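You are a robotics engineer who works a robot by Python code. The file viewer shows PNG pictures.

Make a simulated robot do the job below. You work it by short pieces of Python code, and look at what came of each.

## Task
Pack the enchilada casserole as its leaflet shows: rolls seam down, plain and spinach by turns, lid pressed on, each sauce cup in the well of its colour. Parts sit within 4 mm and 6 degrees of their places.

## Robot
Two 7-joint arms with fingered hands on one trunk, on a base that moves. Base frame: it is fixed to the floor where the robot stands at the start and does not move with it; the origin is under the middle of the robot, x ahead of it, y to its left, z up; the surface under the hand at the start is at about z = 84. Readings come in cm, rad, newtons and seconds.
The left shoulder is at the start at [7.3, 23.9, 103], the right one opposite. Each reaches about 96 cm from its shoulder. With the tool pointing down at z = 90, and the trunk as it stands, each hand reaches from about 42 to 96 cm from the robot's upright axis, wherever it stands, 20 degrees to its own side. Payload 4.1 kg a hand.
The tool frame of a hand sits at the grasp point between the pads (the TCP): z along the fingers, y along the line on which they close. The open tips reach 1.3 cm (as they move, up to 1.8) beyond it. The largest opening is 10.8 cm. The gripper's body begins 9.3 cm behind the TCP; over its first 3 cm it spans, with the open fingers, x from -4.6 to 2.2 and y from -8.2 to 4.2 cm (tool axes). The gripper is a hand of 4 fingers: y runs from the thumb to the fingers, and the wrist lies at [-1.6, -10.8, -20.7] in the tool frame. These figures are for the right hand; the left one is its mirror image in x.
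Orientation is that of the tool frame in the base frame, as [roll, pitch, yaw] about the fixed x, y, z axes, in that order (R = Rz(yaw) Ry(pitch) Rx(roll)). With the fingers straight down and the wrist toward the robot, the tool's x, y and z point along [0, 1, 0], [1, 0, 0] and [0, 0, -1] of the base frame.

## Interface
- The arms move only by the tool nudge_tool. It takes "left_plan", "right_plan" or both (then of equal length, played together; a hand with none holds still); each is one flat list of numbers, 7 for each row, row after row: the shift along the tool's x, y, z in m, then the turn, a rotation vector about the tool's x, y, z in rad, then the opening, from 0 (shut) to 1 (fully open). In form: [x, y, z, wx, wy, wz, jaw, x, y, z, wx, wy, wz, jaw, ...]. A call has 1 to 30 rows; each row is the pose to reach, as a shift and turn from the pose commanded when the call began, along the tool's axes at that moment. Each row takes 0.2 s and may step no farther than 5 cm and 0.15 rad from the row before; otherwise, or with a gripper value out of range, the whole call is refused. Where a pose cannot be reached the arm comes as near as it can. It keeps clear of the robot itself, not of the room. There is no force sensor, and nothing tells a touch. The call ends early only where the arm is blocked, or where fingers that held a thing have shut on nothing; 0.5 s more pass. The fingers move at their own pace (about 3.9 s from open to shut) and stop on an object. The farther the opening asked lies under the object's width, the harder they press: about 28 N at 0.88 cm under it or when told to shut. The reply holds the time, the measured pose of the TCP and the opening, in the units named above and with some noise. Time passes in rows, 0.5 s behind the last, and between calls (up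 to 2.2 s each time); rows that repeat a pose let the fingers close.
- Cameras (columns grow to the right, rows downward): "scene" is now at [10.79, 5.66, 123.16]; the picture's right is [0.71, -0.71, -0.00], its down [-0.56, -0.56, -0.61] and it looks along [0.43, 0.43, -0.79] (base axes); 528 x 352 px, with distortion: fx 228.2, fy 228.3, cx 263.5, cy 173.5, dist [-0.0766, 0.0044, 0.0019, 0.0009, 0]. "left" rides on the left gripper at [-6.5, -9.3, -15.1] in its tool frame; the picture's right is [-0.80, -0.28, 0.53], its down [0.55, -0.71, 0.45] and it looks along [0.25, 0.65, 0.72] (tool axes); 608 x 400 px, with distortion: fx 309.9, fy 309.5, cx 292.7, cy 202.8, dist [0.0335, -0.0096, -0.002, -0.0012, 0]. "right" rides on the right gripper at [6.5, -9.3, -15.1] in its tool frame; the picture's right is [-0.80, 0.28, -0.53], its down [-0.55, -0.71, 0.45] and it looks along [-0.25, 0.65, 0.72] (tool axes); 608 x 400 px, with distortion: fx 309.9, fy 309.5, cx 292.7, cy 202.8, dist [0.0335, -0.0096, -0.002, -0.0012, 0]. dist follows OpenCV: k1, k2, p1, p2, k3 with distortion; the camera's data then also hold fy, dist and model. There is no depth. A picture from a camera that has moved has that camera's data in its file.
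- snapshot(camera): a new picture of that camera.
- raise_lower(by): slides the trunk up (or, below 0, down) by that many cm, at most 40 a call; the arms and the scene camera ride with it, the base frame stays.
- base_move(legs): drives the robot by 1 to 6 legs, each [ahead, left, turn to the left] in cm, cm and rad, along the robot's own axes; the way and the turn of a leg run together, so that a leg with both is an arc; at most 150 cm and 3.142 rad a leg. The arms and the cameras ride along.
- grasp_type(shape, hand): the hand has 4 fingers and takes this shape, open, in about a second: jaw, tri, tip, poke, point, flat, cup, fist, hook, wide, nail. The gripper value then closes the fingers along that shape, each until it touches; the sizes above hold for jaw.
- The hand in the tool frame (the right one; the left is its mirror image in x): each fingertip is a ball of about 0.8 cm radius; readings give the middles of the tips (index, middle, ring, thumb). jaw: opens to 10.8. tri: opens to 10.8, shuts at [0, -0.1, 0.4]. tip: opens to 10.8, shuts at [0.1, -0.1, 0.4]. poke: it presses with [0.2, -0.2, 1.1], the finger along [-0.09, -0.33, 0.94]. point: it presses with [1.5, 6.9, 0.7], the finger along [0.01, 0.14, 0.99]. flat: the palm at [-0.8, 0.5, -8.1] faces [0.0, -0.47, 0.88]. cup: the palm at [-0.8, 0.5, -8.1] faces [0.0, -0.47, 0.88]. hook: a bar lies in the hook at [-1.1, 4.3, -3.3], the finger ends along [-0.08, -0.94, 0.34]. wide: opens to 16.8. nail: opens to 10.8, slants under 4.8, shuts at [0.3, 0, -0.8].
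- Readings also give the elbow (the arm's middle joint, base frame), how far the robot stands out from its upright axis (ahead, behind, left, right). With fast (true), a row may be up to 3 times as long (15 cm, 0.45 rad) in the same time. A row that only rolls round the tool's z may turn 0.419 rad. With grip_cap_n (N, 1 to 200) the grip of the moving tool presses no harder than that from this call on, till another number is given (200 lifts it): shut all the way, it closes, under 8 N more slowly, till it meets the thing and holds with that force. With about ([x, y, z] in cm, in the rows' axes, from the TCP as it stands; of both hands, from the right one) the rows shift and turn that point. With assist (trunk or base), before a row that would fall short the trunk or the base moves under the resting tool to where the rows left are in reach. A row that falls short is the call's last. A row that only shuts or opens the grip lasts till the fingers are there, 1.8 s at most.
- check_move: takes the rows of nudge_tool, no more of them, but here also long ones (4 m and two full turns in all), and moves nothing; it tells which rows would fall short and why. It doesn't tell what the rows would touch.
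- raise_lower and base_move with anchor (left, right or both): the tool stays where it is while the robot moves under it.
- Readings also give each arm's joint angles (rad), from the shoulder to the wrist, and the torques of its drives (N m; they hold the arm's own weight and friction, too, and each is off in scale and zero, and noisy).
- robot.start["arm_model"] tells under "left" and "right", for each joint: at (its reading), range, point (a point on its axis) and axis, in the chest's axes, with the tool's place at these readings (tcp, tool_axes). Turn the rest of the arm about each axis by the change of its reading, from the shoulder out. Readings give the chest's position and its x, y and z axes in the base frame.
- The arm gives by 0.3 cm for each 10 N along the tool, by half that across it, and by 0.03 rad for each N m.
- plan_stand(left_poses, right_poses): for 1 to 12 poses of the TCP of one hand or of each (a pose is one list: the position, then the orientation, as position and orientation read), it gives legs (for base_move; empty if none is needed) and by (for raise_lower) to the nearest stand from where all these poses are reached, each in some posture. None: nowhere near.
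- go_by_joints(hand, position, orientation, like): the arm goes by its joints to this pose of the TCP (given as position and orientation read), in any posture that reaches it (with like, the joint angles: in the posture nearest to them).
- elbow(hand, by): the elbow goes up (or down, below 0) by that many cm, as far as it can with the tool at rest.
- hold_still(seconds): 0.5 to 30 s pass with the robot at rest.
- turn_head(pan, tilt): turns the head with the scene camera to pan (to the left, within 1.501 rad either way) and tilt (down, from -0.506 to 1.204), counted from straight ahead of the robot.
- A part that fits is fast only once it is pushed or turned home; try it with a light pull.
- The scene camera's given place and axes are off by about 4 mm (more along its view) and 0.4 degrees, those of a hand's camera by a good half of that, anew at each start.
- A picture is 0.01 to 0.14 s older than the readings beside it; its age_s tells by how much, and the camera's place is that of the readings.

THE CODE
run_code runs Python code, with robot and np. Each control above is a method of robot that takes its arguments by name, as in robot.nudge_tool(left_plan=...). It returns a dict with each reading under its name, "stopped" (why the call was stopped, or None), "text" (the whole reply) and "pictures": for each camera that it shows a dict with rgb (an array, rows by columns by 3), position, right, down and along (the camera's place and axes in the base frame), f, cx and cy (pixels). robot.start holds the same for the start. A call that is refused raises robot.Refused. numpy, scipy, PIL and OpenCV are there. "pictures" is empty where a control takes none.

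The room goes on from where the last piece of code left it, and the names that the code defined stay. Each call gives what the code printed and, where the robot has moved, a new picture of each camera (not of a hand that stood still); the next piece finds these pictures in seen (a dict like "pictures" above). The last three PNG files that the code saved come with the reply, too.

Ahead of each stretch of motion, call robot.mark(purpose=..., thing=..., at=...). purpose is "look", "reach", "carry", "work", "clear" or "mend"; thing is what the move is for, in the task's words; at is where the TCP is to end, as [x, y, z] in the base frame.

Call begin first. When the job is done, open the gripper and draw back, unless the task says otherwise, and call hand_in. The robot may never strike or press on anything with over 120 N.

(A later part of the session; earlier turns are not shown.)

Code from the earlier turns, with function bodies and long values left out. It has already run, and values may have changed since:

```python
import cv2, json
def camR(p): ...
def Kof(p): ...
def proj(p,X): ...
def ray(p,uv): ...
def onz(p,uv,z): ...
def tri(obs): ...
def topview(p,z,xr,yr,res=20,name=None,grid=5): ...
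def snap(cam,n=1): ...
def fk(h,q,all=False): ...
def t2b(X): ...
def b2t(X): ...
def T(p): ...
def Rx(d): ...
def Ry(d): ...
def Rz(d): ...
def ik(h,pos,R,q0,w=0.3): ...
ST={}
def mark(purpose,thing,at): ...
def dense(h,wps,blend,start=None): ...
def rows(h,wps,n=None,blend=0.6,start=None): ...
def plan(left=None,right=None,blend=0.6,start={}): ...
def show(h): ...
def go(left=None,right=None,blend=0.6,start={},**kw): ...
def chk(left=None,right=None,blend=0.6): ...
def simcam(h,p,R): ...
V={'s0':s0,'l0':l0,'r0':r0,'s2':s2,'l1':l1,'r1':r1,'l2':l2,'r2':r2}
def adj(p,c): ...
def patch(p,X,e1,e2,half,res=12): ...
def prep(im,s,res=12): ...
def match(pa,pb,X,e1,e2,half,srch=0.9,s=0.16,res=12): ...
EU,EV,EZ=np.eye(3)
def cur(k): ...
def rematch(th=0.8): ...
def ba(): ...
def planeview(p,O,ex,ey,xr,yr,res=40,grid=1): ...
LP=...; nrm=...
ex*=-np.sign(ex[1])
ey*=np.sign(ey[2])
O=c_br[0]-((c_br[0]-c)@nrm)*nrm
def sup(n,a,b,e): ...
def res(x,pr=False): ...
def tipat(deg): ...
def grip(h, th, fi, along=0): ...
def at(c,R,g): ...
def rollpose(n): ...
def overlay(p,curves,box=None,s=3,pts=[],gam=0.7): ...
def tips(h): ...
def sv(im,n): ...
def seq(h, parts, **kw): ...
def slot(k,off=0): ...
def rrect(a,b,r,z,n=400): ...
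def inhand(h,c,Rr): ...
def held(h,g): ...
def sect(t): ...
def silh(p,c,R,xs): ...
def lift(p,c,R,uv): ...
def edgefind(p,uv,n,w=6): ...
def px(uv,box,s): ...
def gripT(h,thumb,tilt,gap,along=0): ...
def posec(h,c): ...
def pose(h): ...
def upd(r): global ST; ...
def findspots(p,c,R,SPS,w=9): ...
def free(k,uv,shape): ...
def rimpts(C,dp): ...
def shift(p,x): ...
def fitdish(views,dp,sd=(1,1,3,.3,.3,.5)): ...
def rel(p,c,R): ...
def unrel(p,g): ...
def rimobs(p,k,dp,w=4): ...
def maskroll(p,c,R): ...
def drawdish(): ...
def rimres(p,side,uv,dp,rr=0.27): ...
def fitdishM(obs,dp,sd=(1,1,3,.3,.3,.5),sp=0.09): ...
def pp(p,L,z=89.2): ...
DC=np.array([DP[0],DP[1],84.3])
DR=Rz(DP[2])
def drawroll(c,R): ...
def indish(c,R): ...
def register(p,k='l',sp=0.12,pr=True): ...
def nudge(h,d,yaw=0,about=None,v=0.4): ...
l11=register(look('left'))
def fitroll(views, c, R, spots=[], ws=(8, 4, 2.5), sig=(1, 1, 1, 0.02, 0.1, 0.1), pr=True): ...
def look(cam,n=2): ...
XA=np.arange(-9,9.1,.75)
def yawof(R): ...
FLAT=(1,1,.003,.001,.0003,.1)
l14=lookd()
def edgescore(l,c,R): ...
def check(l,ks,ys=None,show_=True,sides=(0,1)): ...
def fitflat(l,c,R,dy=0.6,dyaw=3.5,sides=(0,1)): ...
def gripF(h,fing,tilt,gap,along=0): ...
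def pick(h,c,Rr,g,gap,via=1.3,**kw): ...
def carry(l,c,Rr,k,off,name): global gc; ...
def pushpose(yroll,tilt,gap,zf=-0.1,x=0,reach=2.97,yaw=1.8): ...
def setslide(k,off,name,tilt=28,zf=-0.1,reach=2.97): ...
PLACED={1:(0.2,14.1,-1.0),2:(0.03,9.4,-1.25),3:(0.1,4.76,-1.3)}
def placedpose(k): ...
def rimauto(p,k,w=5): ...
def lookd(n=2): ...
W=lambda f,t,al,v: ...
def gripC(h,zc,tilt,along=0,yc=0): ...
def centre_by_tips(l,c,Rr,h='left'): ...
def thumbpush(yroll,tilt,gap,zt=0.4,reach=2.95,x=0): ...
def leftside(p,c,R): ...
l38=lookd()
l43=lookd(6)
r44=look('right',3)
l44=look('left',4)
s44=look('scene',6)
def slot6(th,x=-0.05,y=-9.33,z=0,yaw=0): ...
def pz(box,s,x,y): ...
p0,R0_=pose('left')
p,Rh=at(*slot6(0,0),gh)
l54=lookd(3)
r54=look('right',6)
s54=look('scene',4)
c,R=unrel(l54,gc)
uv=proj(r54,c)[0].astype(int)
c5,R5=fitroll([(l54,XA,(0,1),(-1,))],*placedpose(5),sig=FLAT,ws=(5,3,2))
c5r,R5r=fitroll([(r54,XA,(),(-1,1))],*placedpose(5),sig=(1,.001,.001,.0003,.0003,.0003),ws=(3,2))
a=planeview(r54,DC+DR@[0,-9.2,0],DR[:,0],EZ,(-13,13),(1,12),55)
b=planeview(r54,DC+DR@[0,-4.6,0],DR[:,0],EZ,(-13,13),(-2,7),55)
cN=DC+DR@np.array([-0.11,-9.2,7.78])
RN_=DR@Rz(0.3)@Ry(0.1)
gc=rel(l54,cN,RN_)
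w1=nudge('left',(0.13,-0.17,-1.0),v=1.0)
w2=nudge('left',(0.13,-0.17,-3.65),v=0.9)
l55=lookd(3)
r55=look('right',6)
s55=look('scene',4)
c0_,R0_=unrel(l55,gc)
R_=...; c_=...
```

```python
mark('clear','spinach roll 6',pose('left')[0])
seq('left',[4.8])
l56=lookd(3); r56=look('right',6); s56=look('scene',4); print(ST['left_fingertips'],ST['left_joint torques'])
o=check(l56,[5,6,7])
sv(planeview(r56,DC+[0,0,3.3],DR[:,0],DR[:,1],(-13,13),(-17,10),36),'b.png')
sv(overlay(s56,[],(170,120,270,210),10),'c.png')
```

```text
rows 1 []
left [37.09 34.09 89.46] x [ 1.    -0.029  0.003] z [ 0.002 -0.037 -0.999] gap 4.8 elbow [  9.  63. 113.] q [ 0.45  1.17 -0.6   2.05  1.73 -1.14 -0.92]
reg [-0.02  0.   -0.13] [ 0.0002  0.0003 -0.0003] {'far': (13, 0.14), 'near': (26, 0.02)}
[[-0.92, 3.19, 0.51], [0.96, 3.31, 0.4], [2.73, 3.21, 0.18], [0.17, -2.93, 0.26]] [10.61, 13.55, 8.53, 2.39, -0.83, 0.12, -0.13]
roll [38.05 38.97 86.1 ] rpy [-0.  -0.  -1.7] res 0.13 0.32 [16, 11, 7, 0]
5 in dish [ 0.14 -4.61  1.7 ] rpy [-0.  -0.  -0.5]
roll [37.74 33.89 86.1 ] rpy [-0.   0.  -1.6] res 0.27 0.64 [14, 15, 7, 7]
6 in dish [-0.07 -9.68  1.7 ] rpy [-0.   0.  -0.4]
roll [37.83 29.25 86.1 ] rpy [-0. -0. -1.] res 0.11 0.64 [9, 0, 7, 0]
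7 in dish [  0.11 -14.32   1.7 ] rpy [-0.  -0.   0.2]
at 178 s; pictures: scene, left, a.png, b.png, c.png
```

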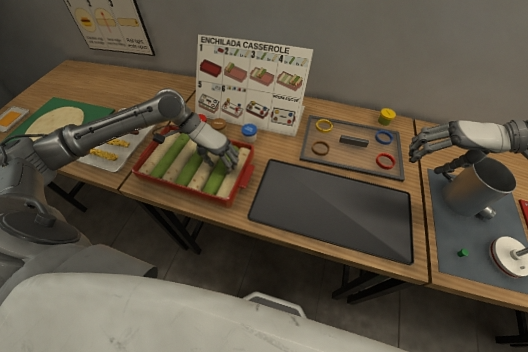

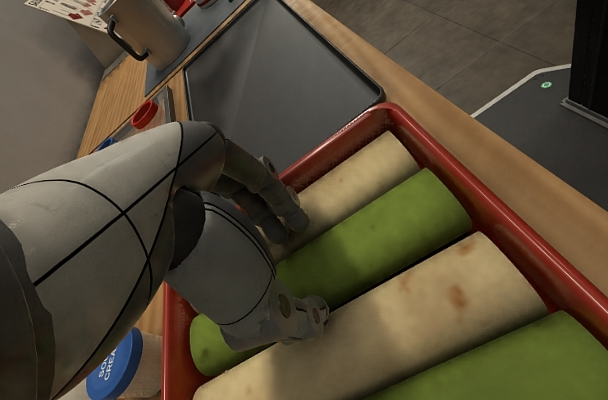

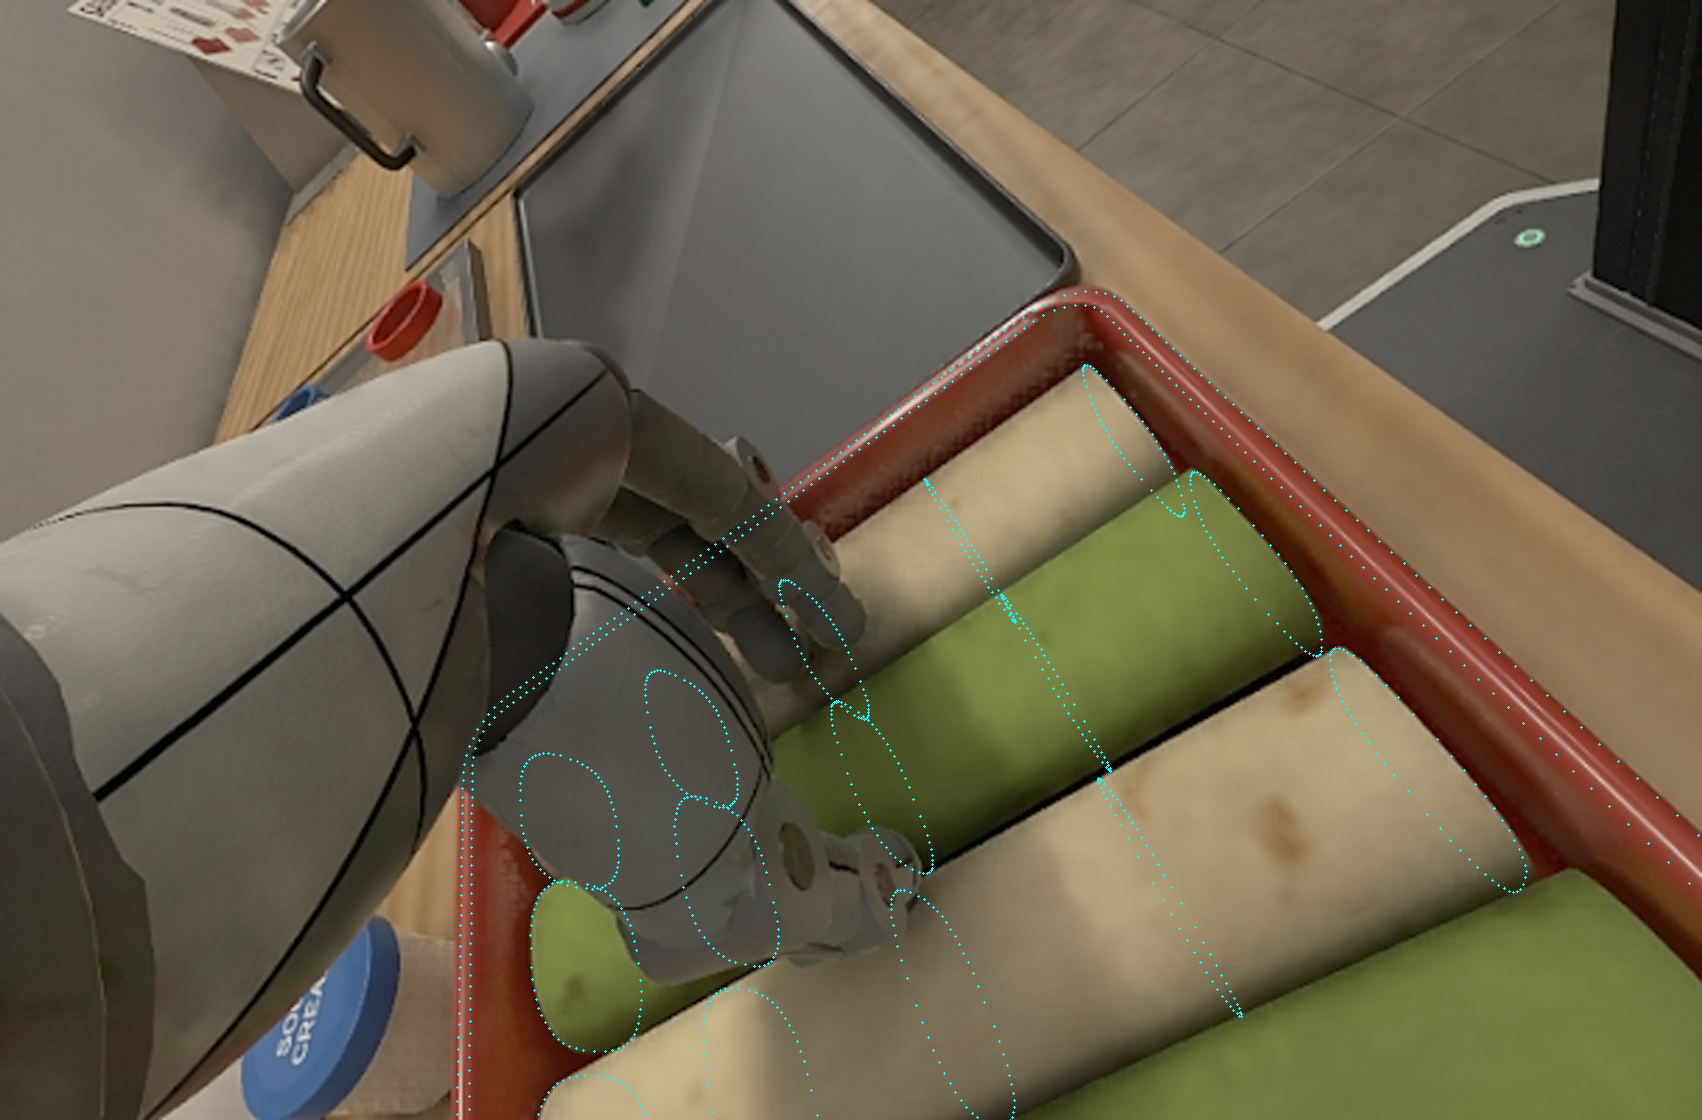

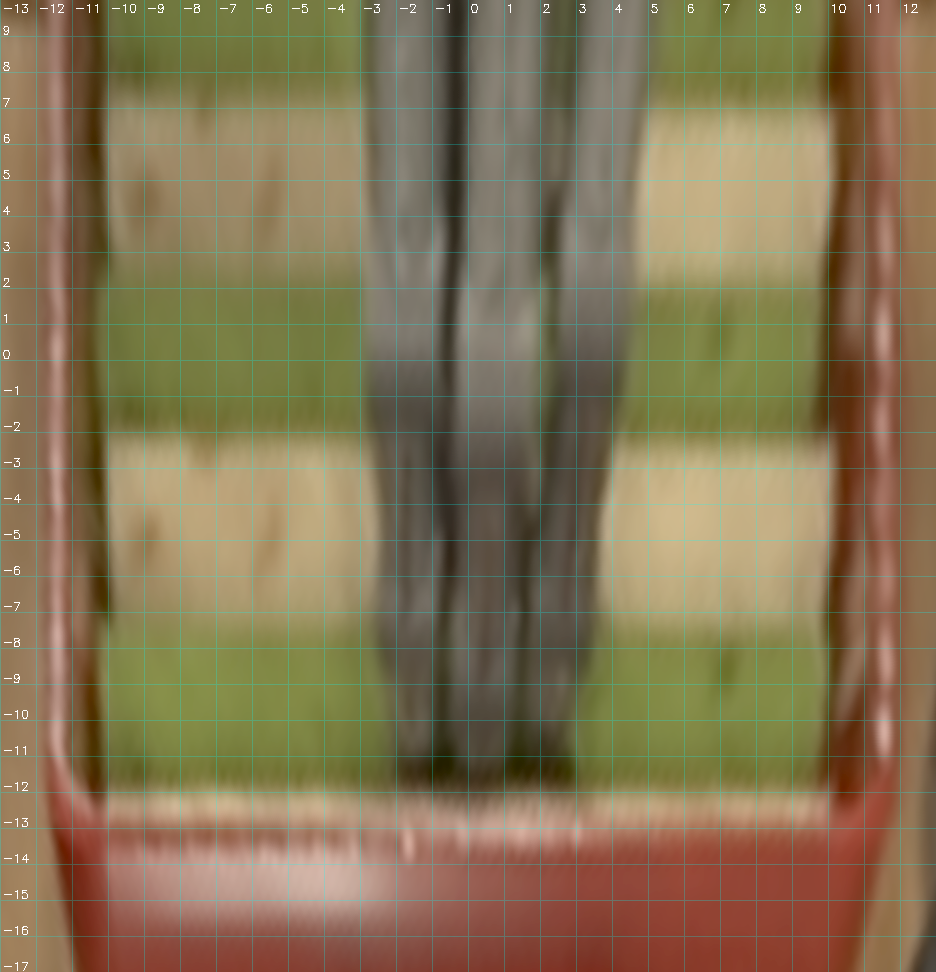

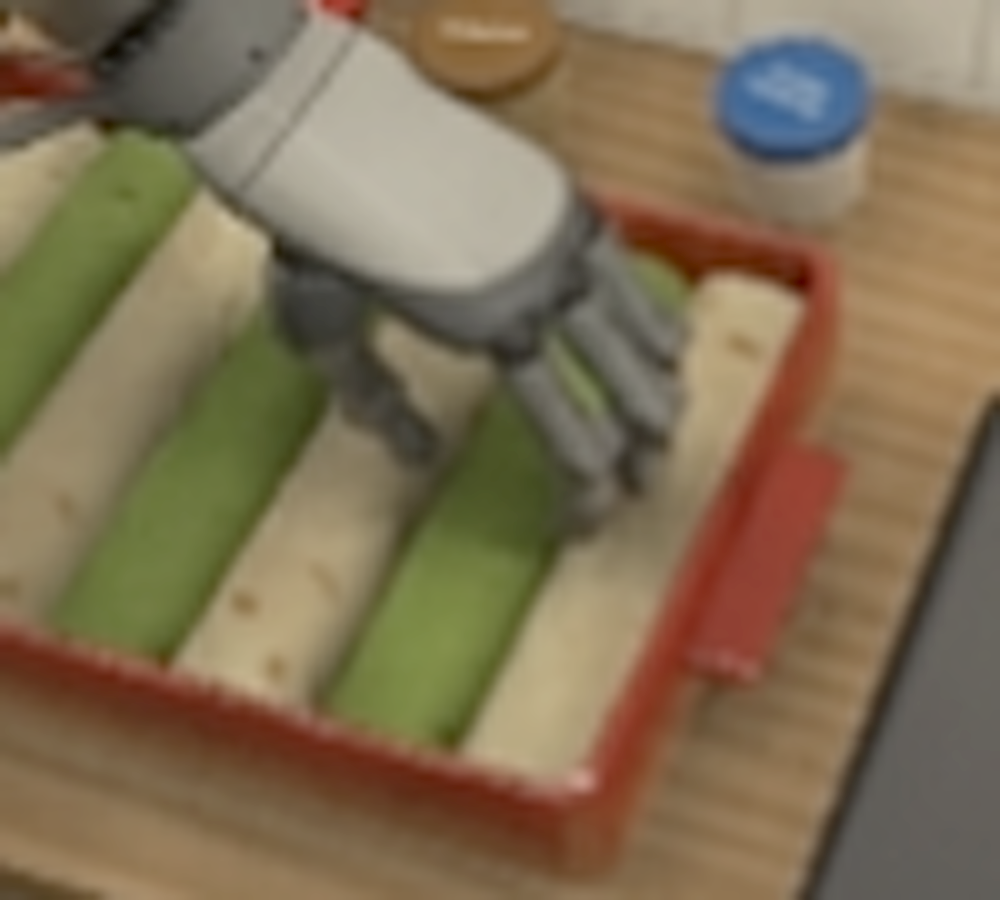

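```python
print(LP,nrm,ex,ey,O); print(list(V.keys()))
ims=[]
for k in ('l1','l2','r2','r1'):
    p_=cur(k); print(k,np.round(p_['position'],1)); ims.append(p_['rgb'])
sv(np.vstack([np.hstack(ims[:2]),np.hstack(ims[2:])]),'a.png')
```

```text
[[ 63.17306358  18.33406256  86.70230645]
 [ 65.18485456  18.33840015  90.16515479]
 [ 67.21225816  18.31260547  93.62926705]
 [ 69.23013875  18.3186301   97.1404153 ]
 [ 71.2758792   18.30054579 100.67205783]
 [ 73.32190023  18.29694972 104.23664107]
 [ 75.34862763  18.28406483 107.76860921]
 [ 63.18633164  22.73031262  86.64491222]
 [ 65.19800604  22.72142757  90.11410692]
 [ 67.20898806  22.70742332  93.63780952]
 [ 69.22624211  22.71311037  97.15522695]
 [ 71.29090557  22.70616945 100.64752975]
 [ 73.34008686  22.69376604 104.22168258]
 [ 75.37425317  22.69793305 107.78787204]
 [ 63.17383957  27.07371766  86.66679082]
 [ 65.18424747  27.10763893  90.12115052]
 [ 67.20864012  27.09886435  93.63760788]
 [ 69.24846649  27.10349312  97.13715969]
 [ 71.28672507  27.11602234 100.65707453]
 [ 65.18899748  31.46553336  90.11250681]
 [ 67.20271109  31.50422568  93.60172307]
 [ 63.16987839  35.85854815  86.56877765]
 [ 65.18053096  35.87533993  90.10967344]
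 [ 67.44960471  35.42783528  93.92953099]
 [ 69.36925818  35.74364863  97.29971282]
 [ 63.41822977  39.79165543  86.91098637]
 [ 65.40582165  39.80264554  90.42510976]
 [ 67.43960459  39.79088872  93.94477278]
 [ 69.43338898  39.79137409  97.46331056]
 [ 63.43031707  44.15654434  86.89968764]
 [ 65.39927127  44.14450517  90.3916002 ]
 [ 67.46155318  44.13842957  93.93634219]
 [ 69.23115331  44.73683509  97.10545975]
 [ 71.304393    44.79401506 100.58824477]
 [ 63.41403502  48.49956018  86.95187198]
 [ 65.41965051  48.49935353  90.42894653]
 [ 67.43878195  48.50721271  93.91581698]
 [ 69.4572754   48.50046357  97.48307634]
 [ 73.3904429   49.28933889 104.10056906]
 [ 63.43190069  52.84578581  86.88423746]
 [ 65.45061099  52.85213123  90.38351267]
 [ 67.52053226  52.85620348  93.87269349]
 [ 69.48795168  52.87457185  97.4596487 ]] [-0.86598924  0.00281252  0.50005472] [-0.00324774 -0.99999473  0.        ] [ 0.50005208 -0.00162405  0.86599381] [61.91761773 14.93170547 84.51395582]
['s0', 'l0', 'r0', 's2', 'l1', 'r1', 'l2', 'r2', 'l3', 'l5', 'l8', 'l38']
l1 [ 23.3  51.8 126.5]
l2 [ 37.5  34.4 123.3]
r2 [ 31.6 -47.2 127.8]
r1 [ 46.3  15.1 125.4]
at 178 s; pictures: a.png
```

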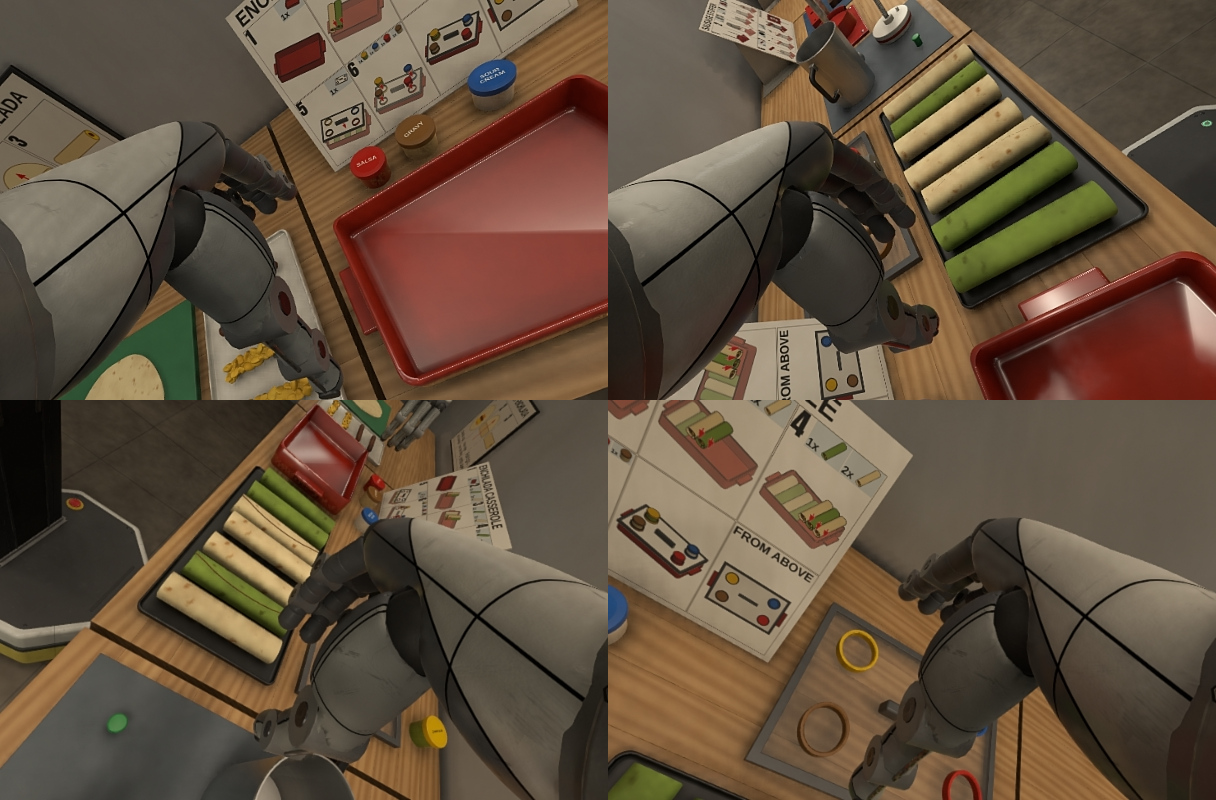

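```python
a=planeview(cur('r1'),O,ex,ey,(-22,0),(13,27),75,grid=100); sv(a,'a.png')
a=planeview(cur('r1'),O,ex,ey,(-11.5,-0.5),(14,23),140,grid=100); sv(a,'b.png')
a=planeview(cur('l2'),O,ex,ey,(-11.5,-0.5),(14,23),140,grid=100); sv(a,'c.png')
```

```text
at 178 s; pictures: a.png, b.png, c.png
```

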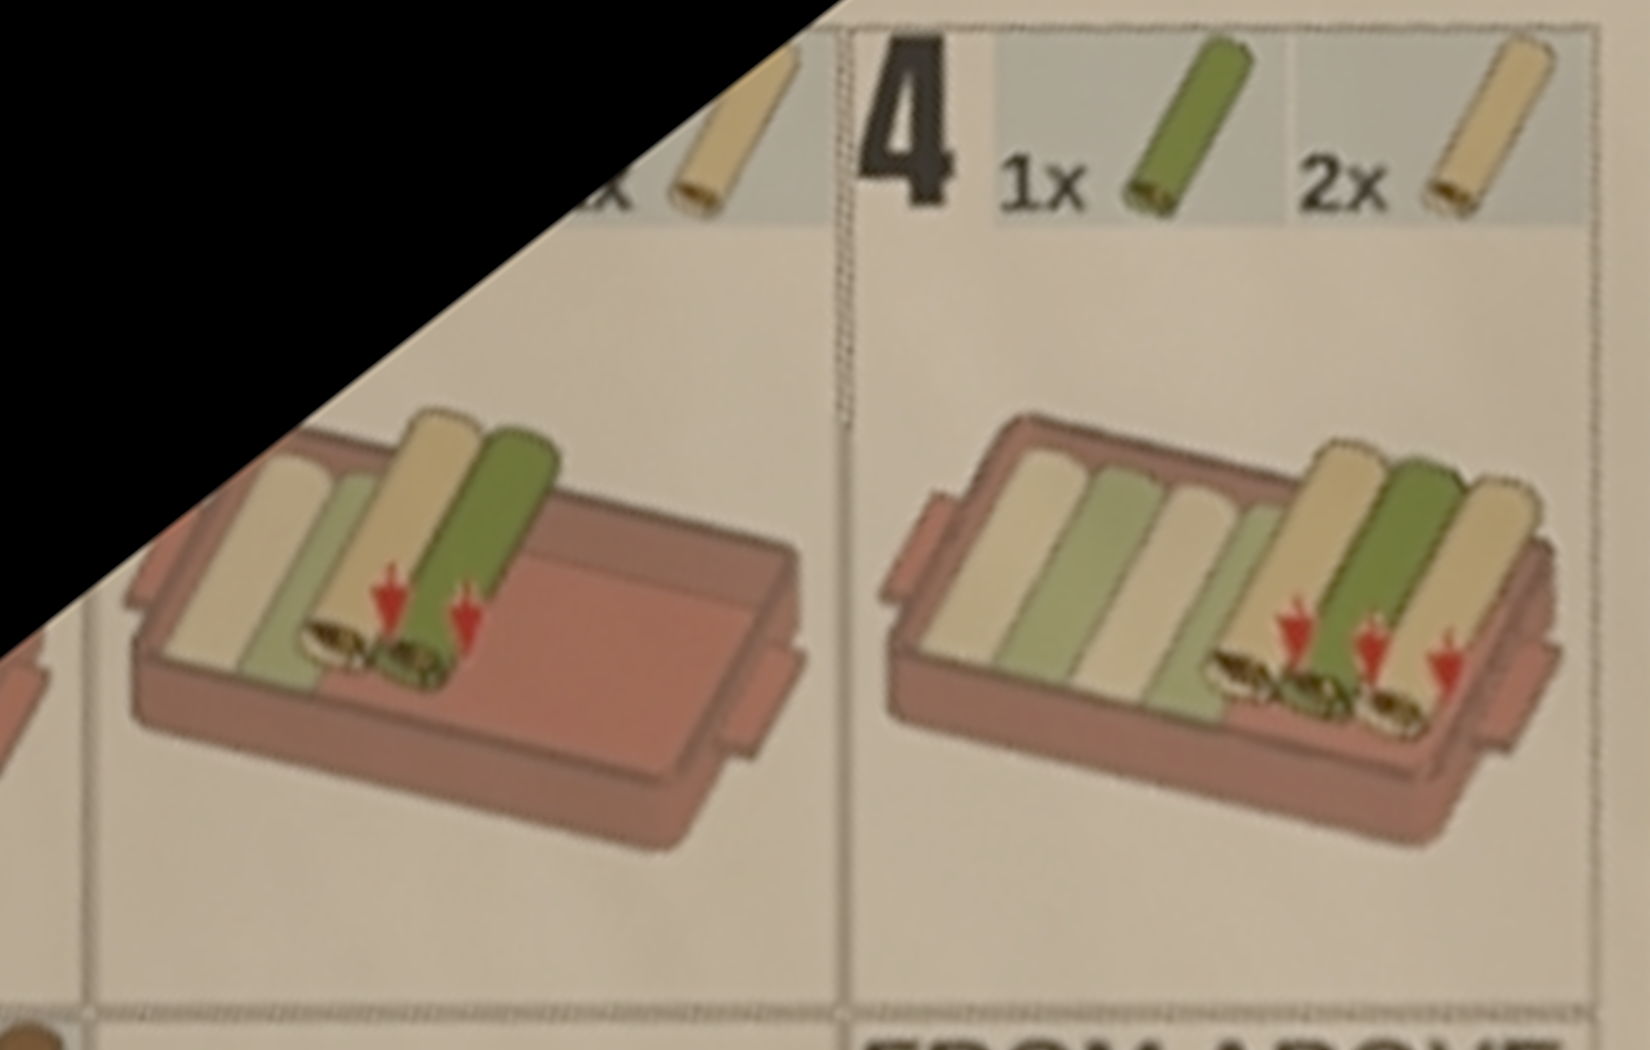

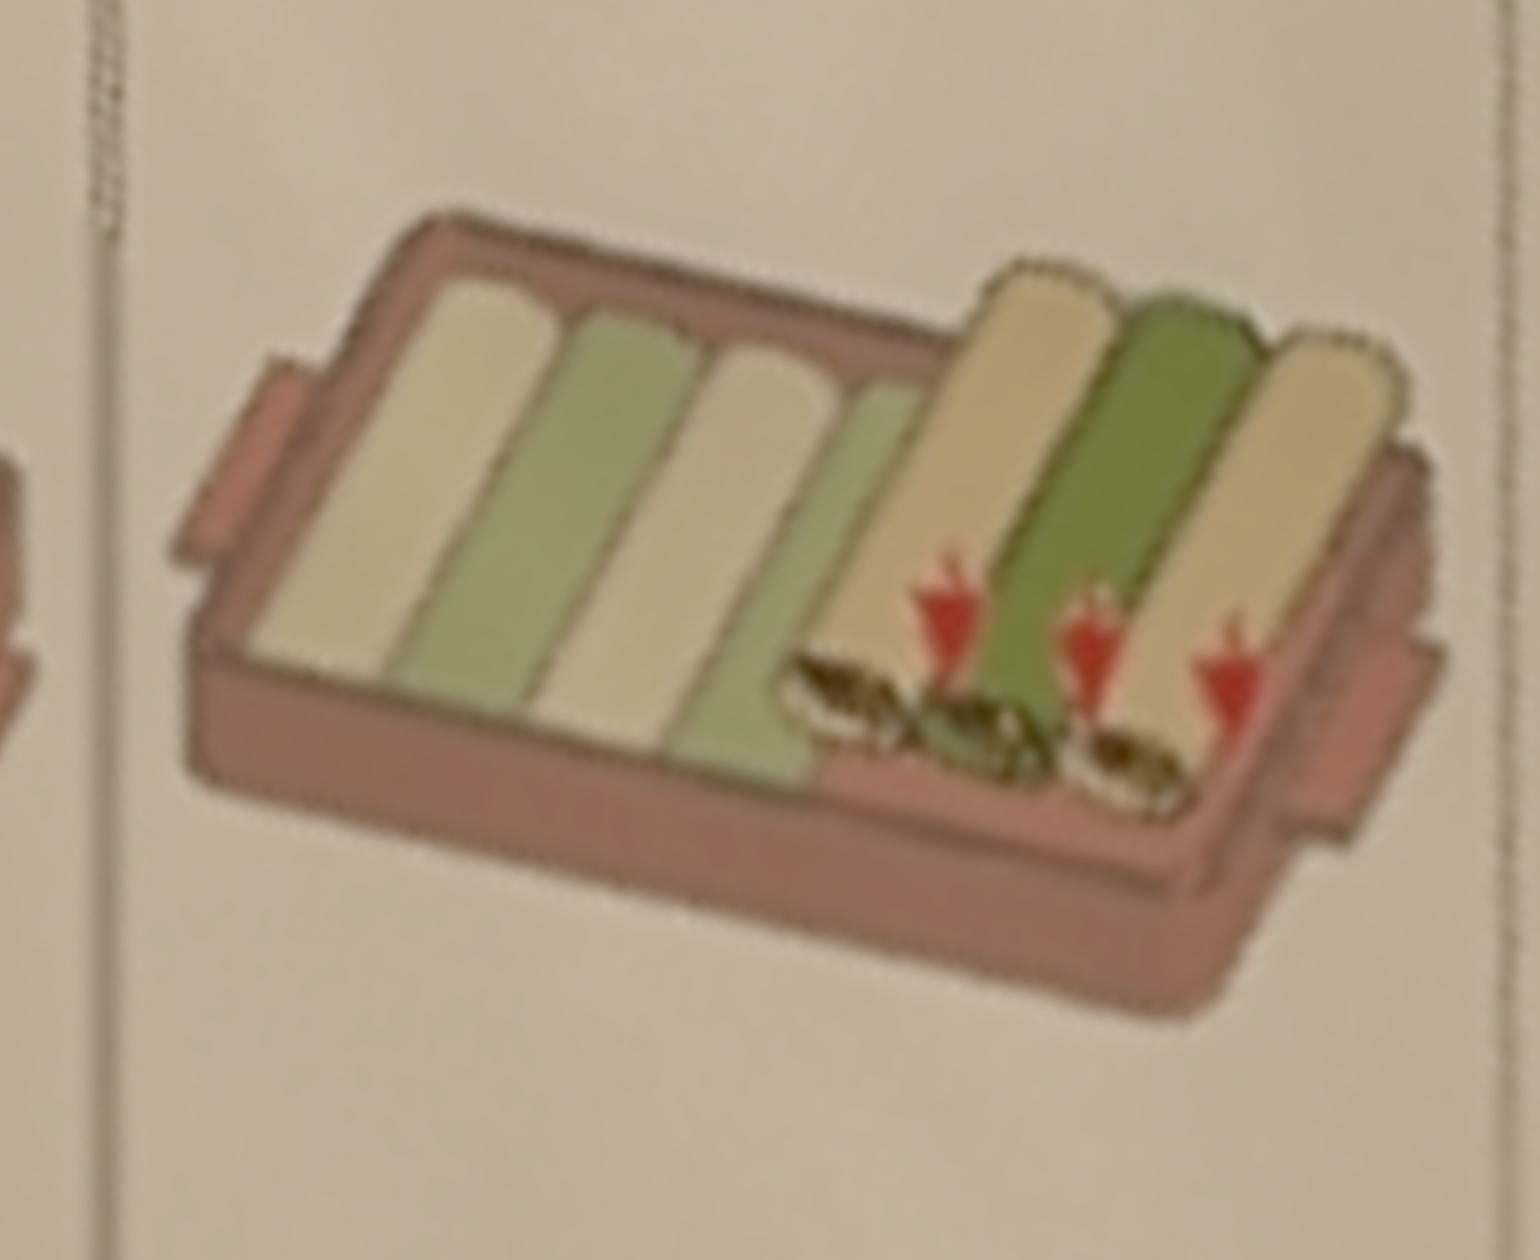

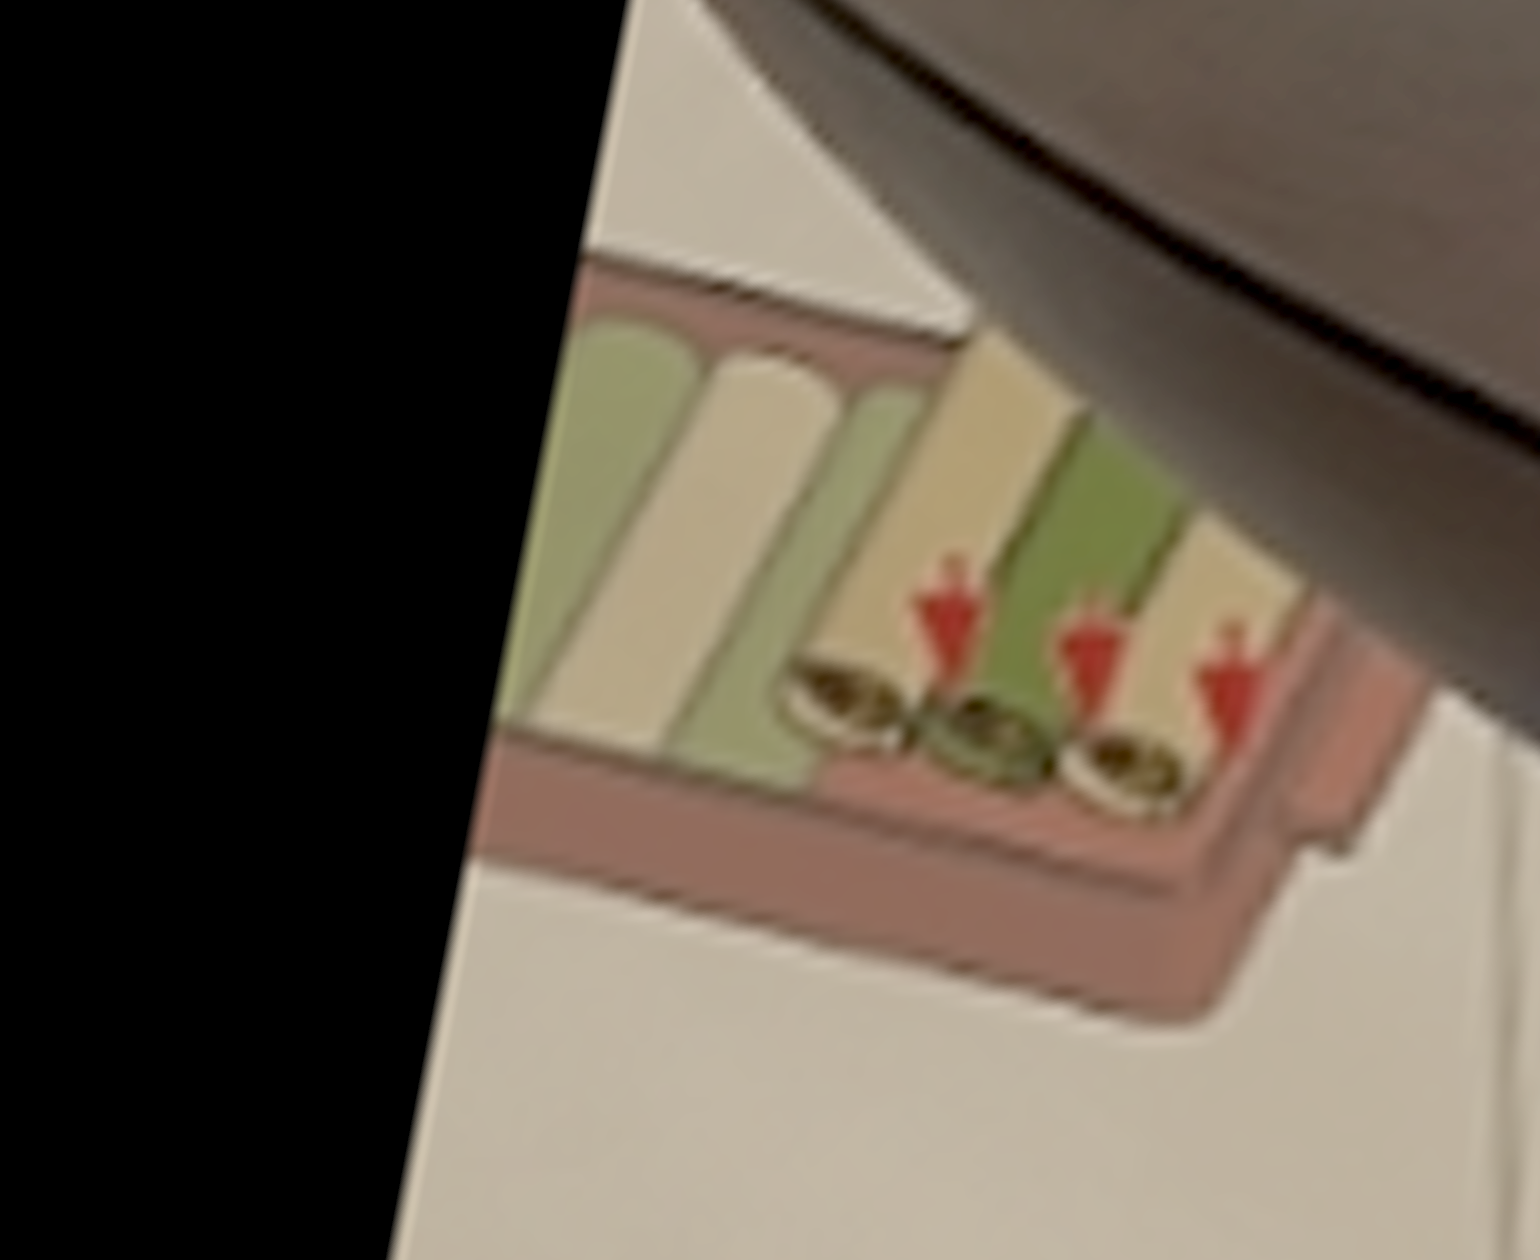

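```python
PLACED[6]=(-0.07,-9.67,-0.4); PLACED[7]=(0.11,-14.32,0.2)
LC=np.array([63.2,-6.0,85.3])
VS={'r0':cur('r0'),'r1':cur('r1'),'l0':cur('l0'),'l43':l43,'l44':l44,'r44':r44,'r56':r56,'l14':l14,'l38':l38,'s56':s56,'s0':cur('s0'),'l11':l11}
ims=[]
for k,p_ in VS.items():
    uv=proj(p_,LC+np.array([[a,b,0] for a in (-12,12) for b in (-18,18)])); h_,w_=p_['rgb'].shape[:2]
    x0,y0=np.clip(uv.min(0)-10,0,[w_-20,h_-20]).astype(int); x1,y1=np.clip(uv.max(0)+10,20,[w_,h_]).astype(int)
    s_=min(520/(x1-x0),520/(y1-y0)); im=overlay(p_,[],(x0,y0,x1,y1),s_); o_=np.zeros((522,522,3),np.uint8); o_[:im.shape[0],:im.shape[1]]=im; cv2.putText(o_,k,(5,20),0,.7,(255,255,0),2); ims.append(o_)
    print(k,np.round(p_['position'],1),(x0,y0,x1,y1),round(s_,2))
sv(np.vstack([np.hstack(ims[:3]),np.hstack(ims[3:6])]),'a.png'); sv(np.vstack([np.hstack(ims[6:9]),np.hstack(ims[9:])]),'b.png')
```

```text
r0 [ 57.1 -14.5 125.4] (np.int64(0), np.int64(0), np.int64(200), np.int64(400)) 1.3
r1 [ 46.3  15.1 125.4] (np.int64(117), np.int64(187), np.int64(402), np.int64(400)) 1.82
l0 [ 50.7  28.4 126.6] (np.int64(401), np.int64(0), np.int64(608), np.int64(268)) 1.94
l43 [ 32.1  51.3 107.9] (np.int64(0), np.int64(0), np.int64(136), np.int64(191)) 2.72
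l44 [ 26.3  51.9 113.9] (np.int64(194), np.int64(298), np.int64(352), np.int64(400)) 3.29
r44 [ 33.  -24.4 105.6] (np.int64(353), np.int64(110), np.int64(579), np.int64(400)) 1.79
r56 [ 34.3 -32.6 117. ] (np.int64(218), np.int64(242), np.int64(445), np.int64(400)) 2.29
l14 [ 31.7  59.8 108.6] (np.int64(68), np.int64(26), np.int64(181), np.int64(216)) 2.74
l38 [ 32.5  33.7 115.9] (np.int64(9), np.int64(0), np.int64(197), np.int64(283)) 1.84
s56 [  0.4   7.8 145.9] (np.int64(286), np.int64(103), np.int64(414), np.int64(192)) 4.06
s0 [ 12.1   0.8 123.2] (np.int64(271), np.int64(76), np.int64(450), np.int64(191)) 2.91
l11 [ 31.6  55.3 106.1] (np.int64(0), np.int64(0), np.int64(20), np.int64(89)) 5.84
at 178 s; pictures: a.png, b.png
```

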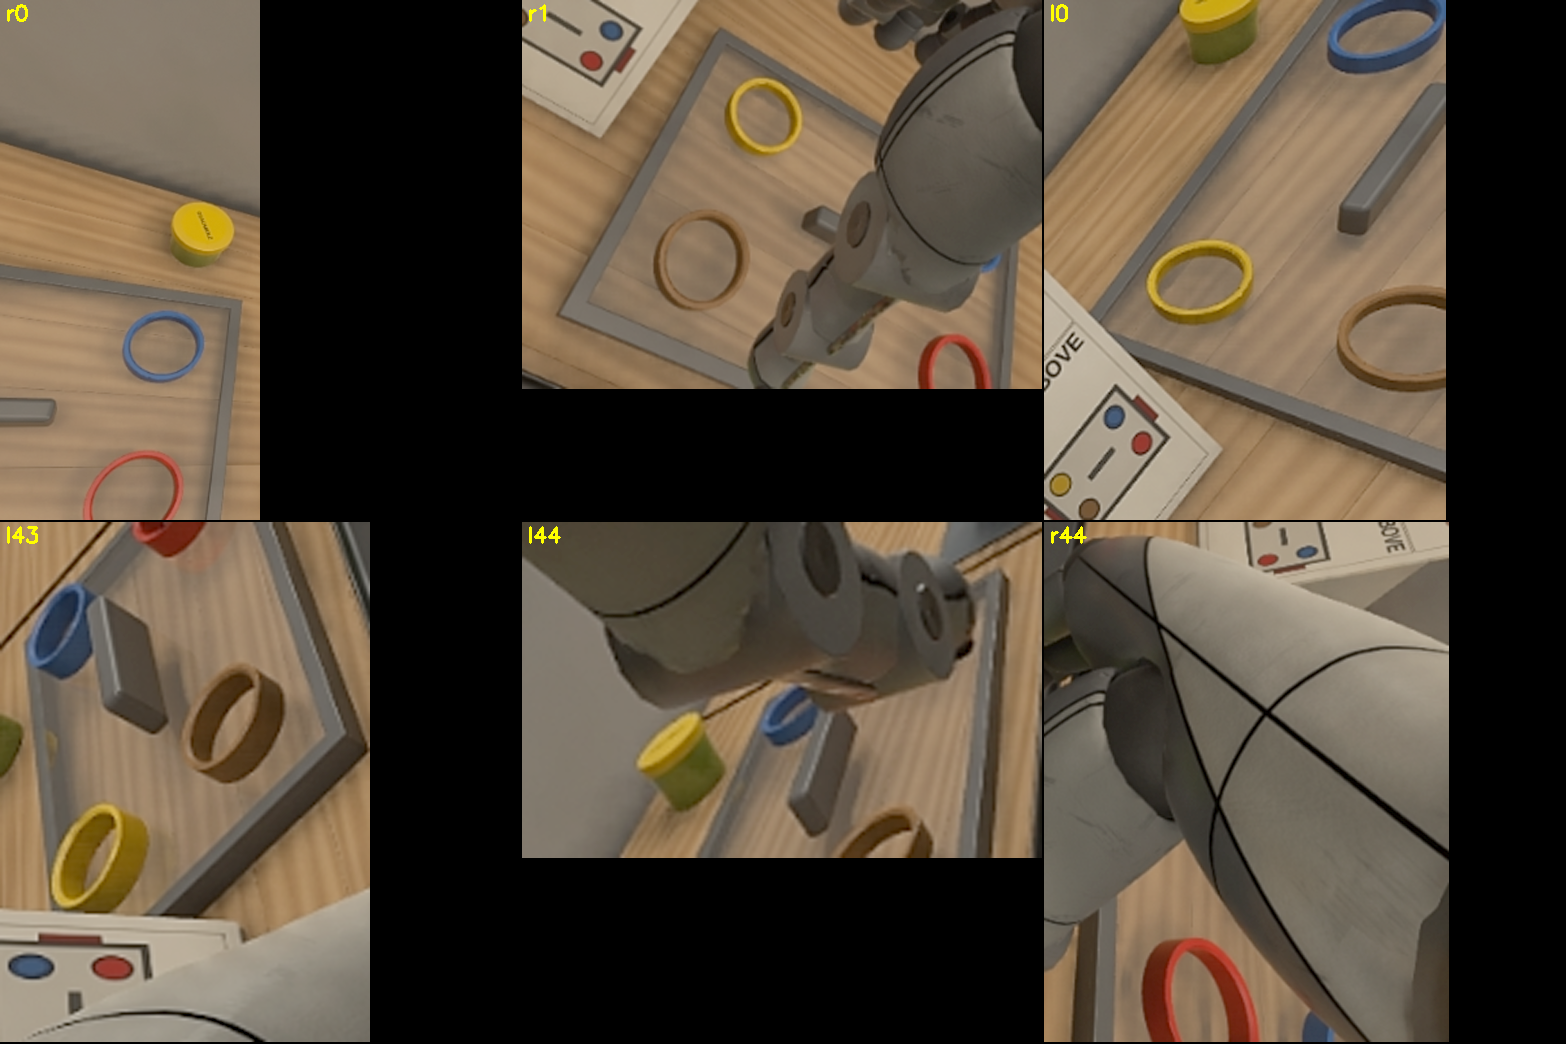

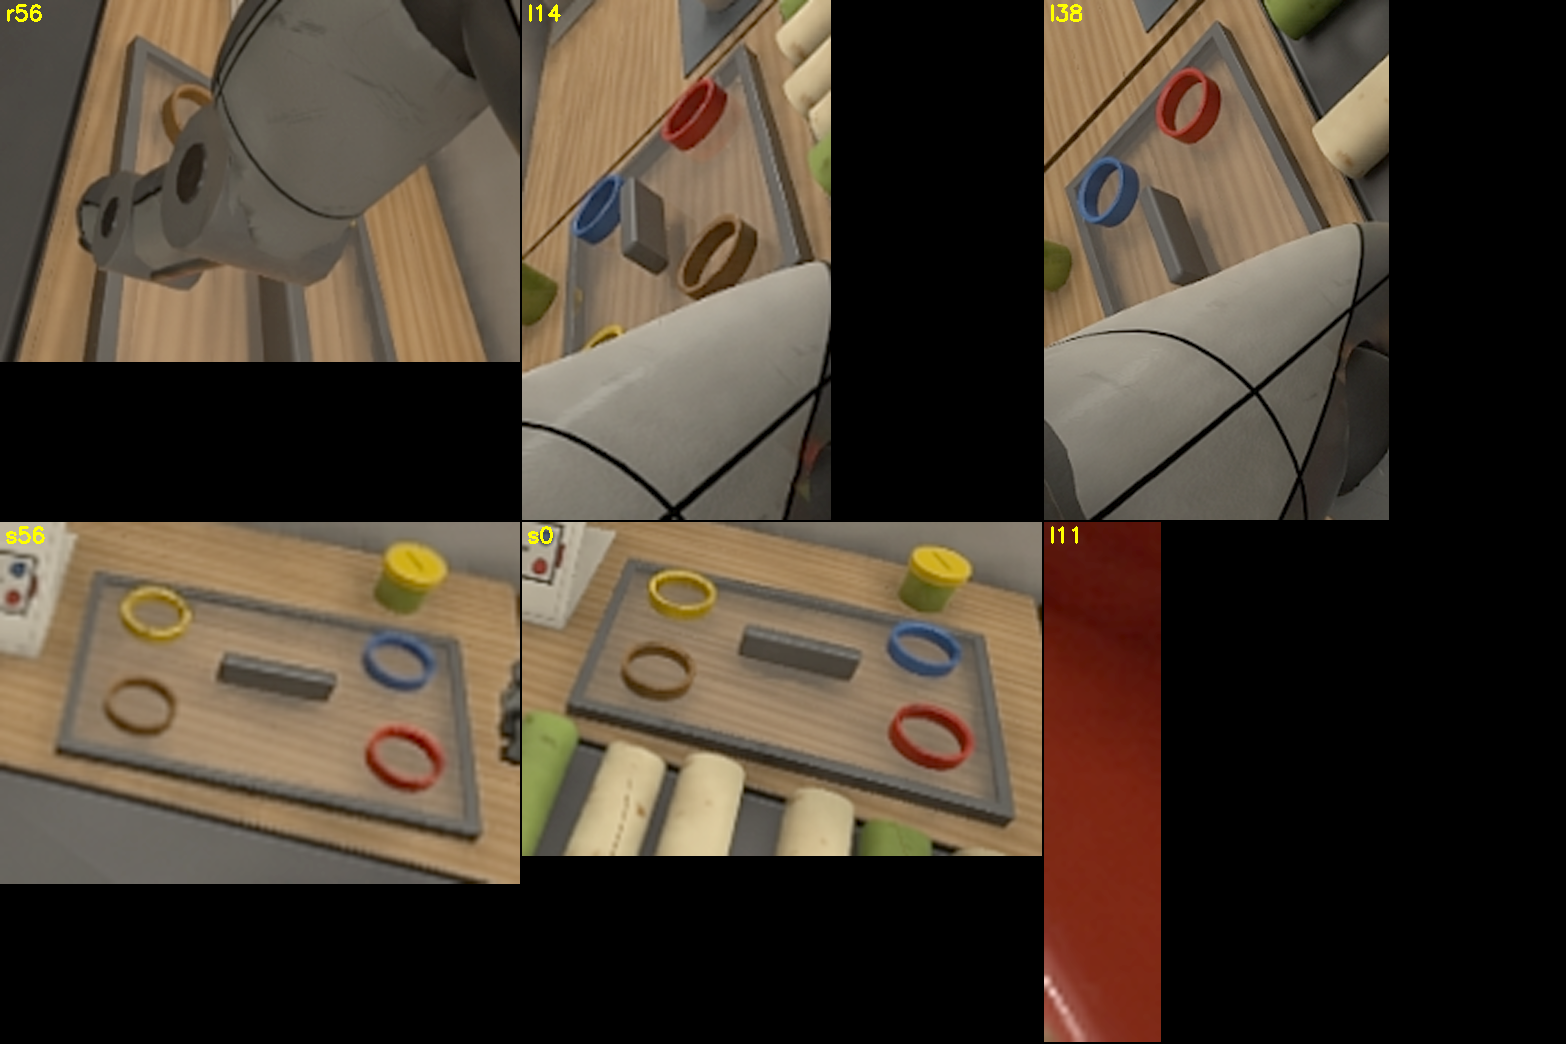

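```python
LR=Rz(2)
for z,nm in ((85.0,'a.png'),(86.5,'b.png')):
    ims=[planeview(VS[k],[63.2,-6,z],-LR[:,1],LR[:,0],(-20,20),(-14,14),21) for k in ('r0','r1','l0','l38')]
    sv(np.vstack([np.hstack(ims[:2]),np.hstack(ims[2:])]),nm)
```

```text
at 178 s; pictures: a.png, b.png
```

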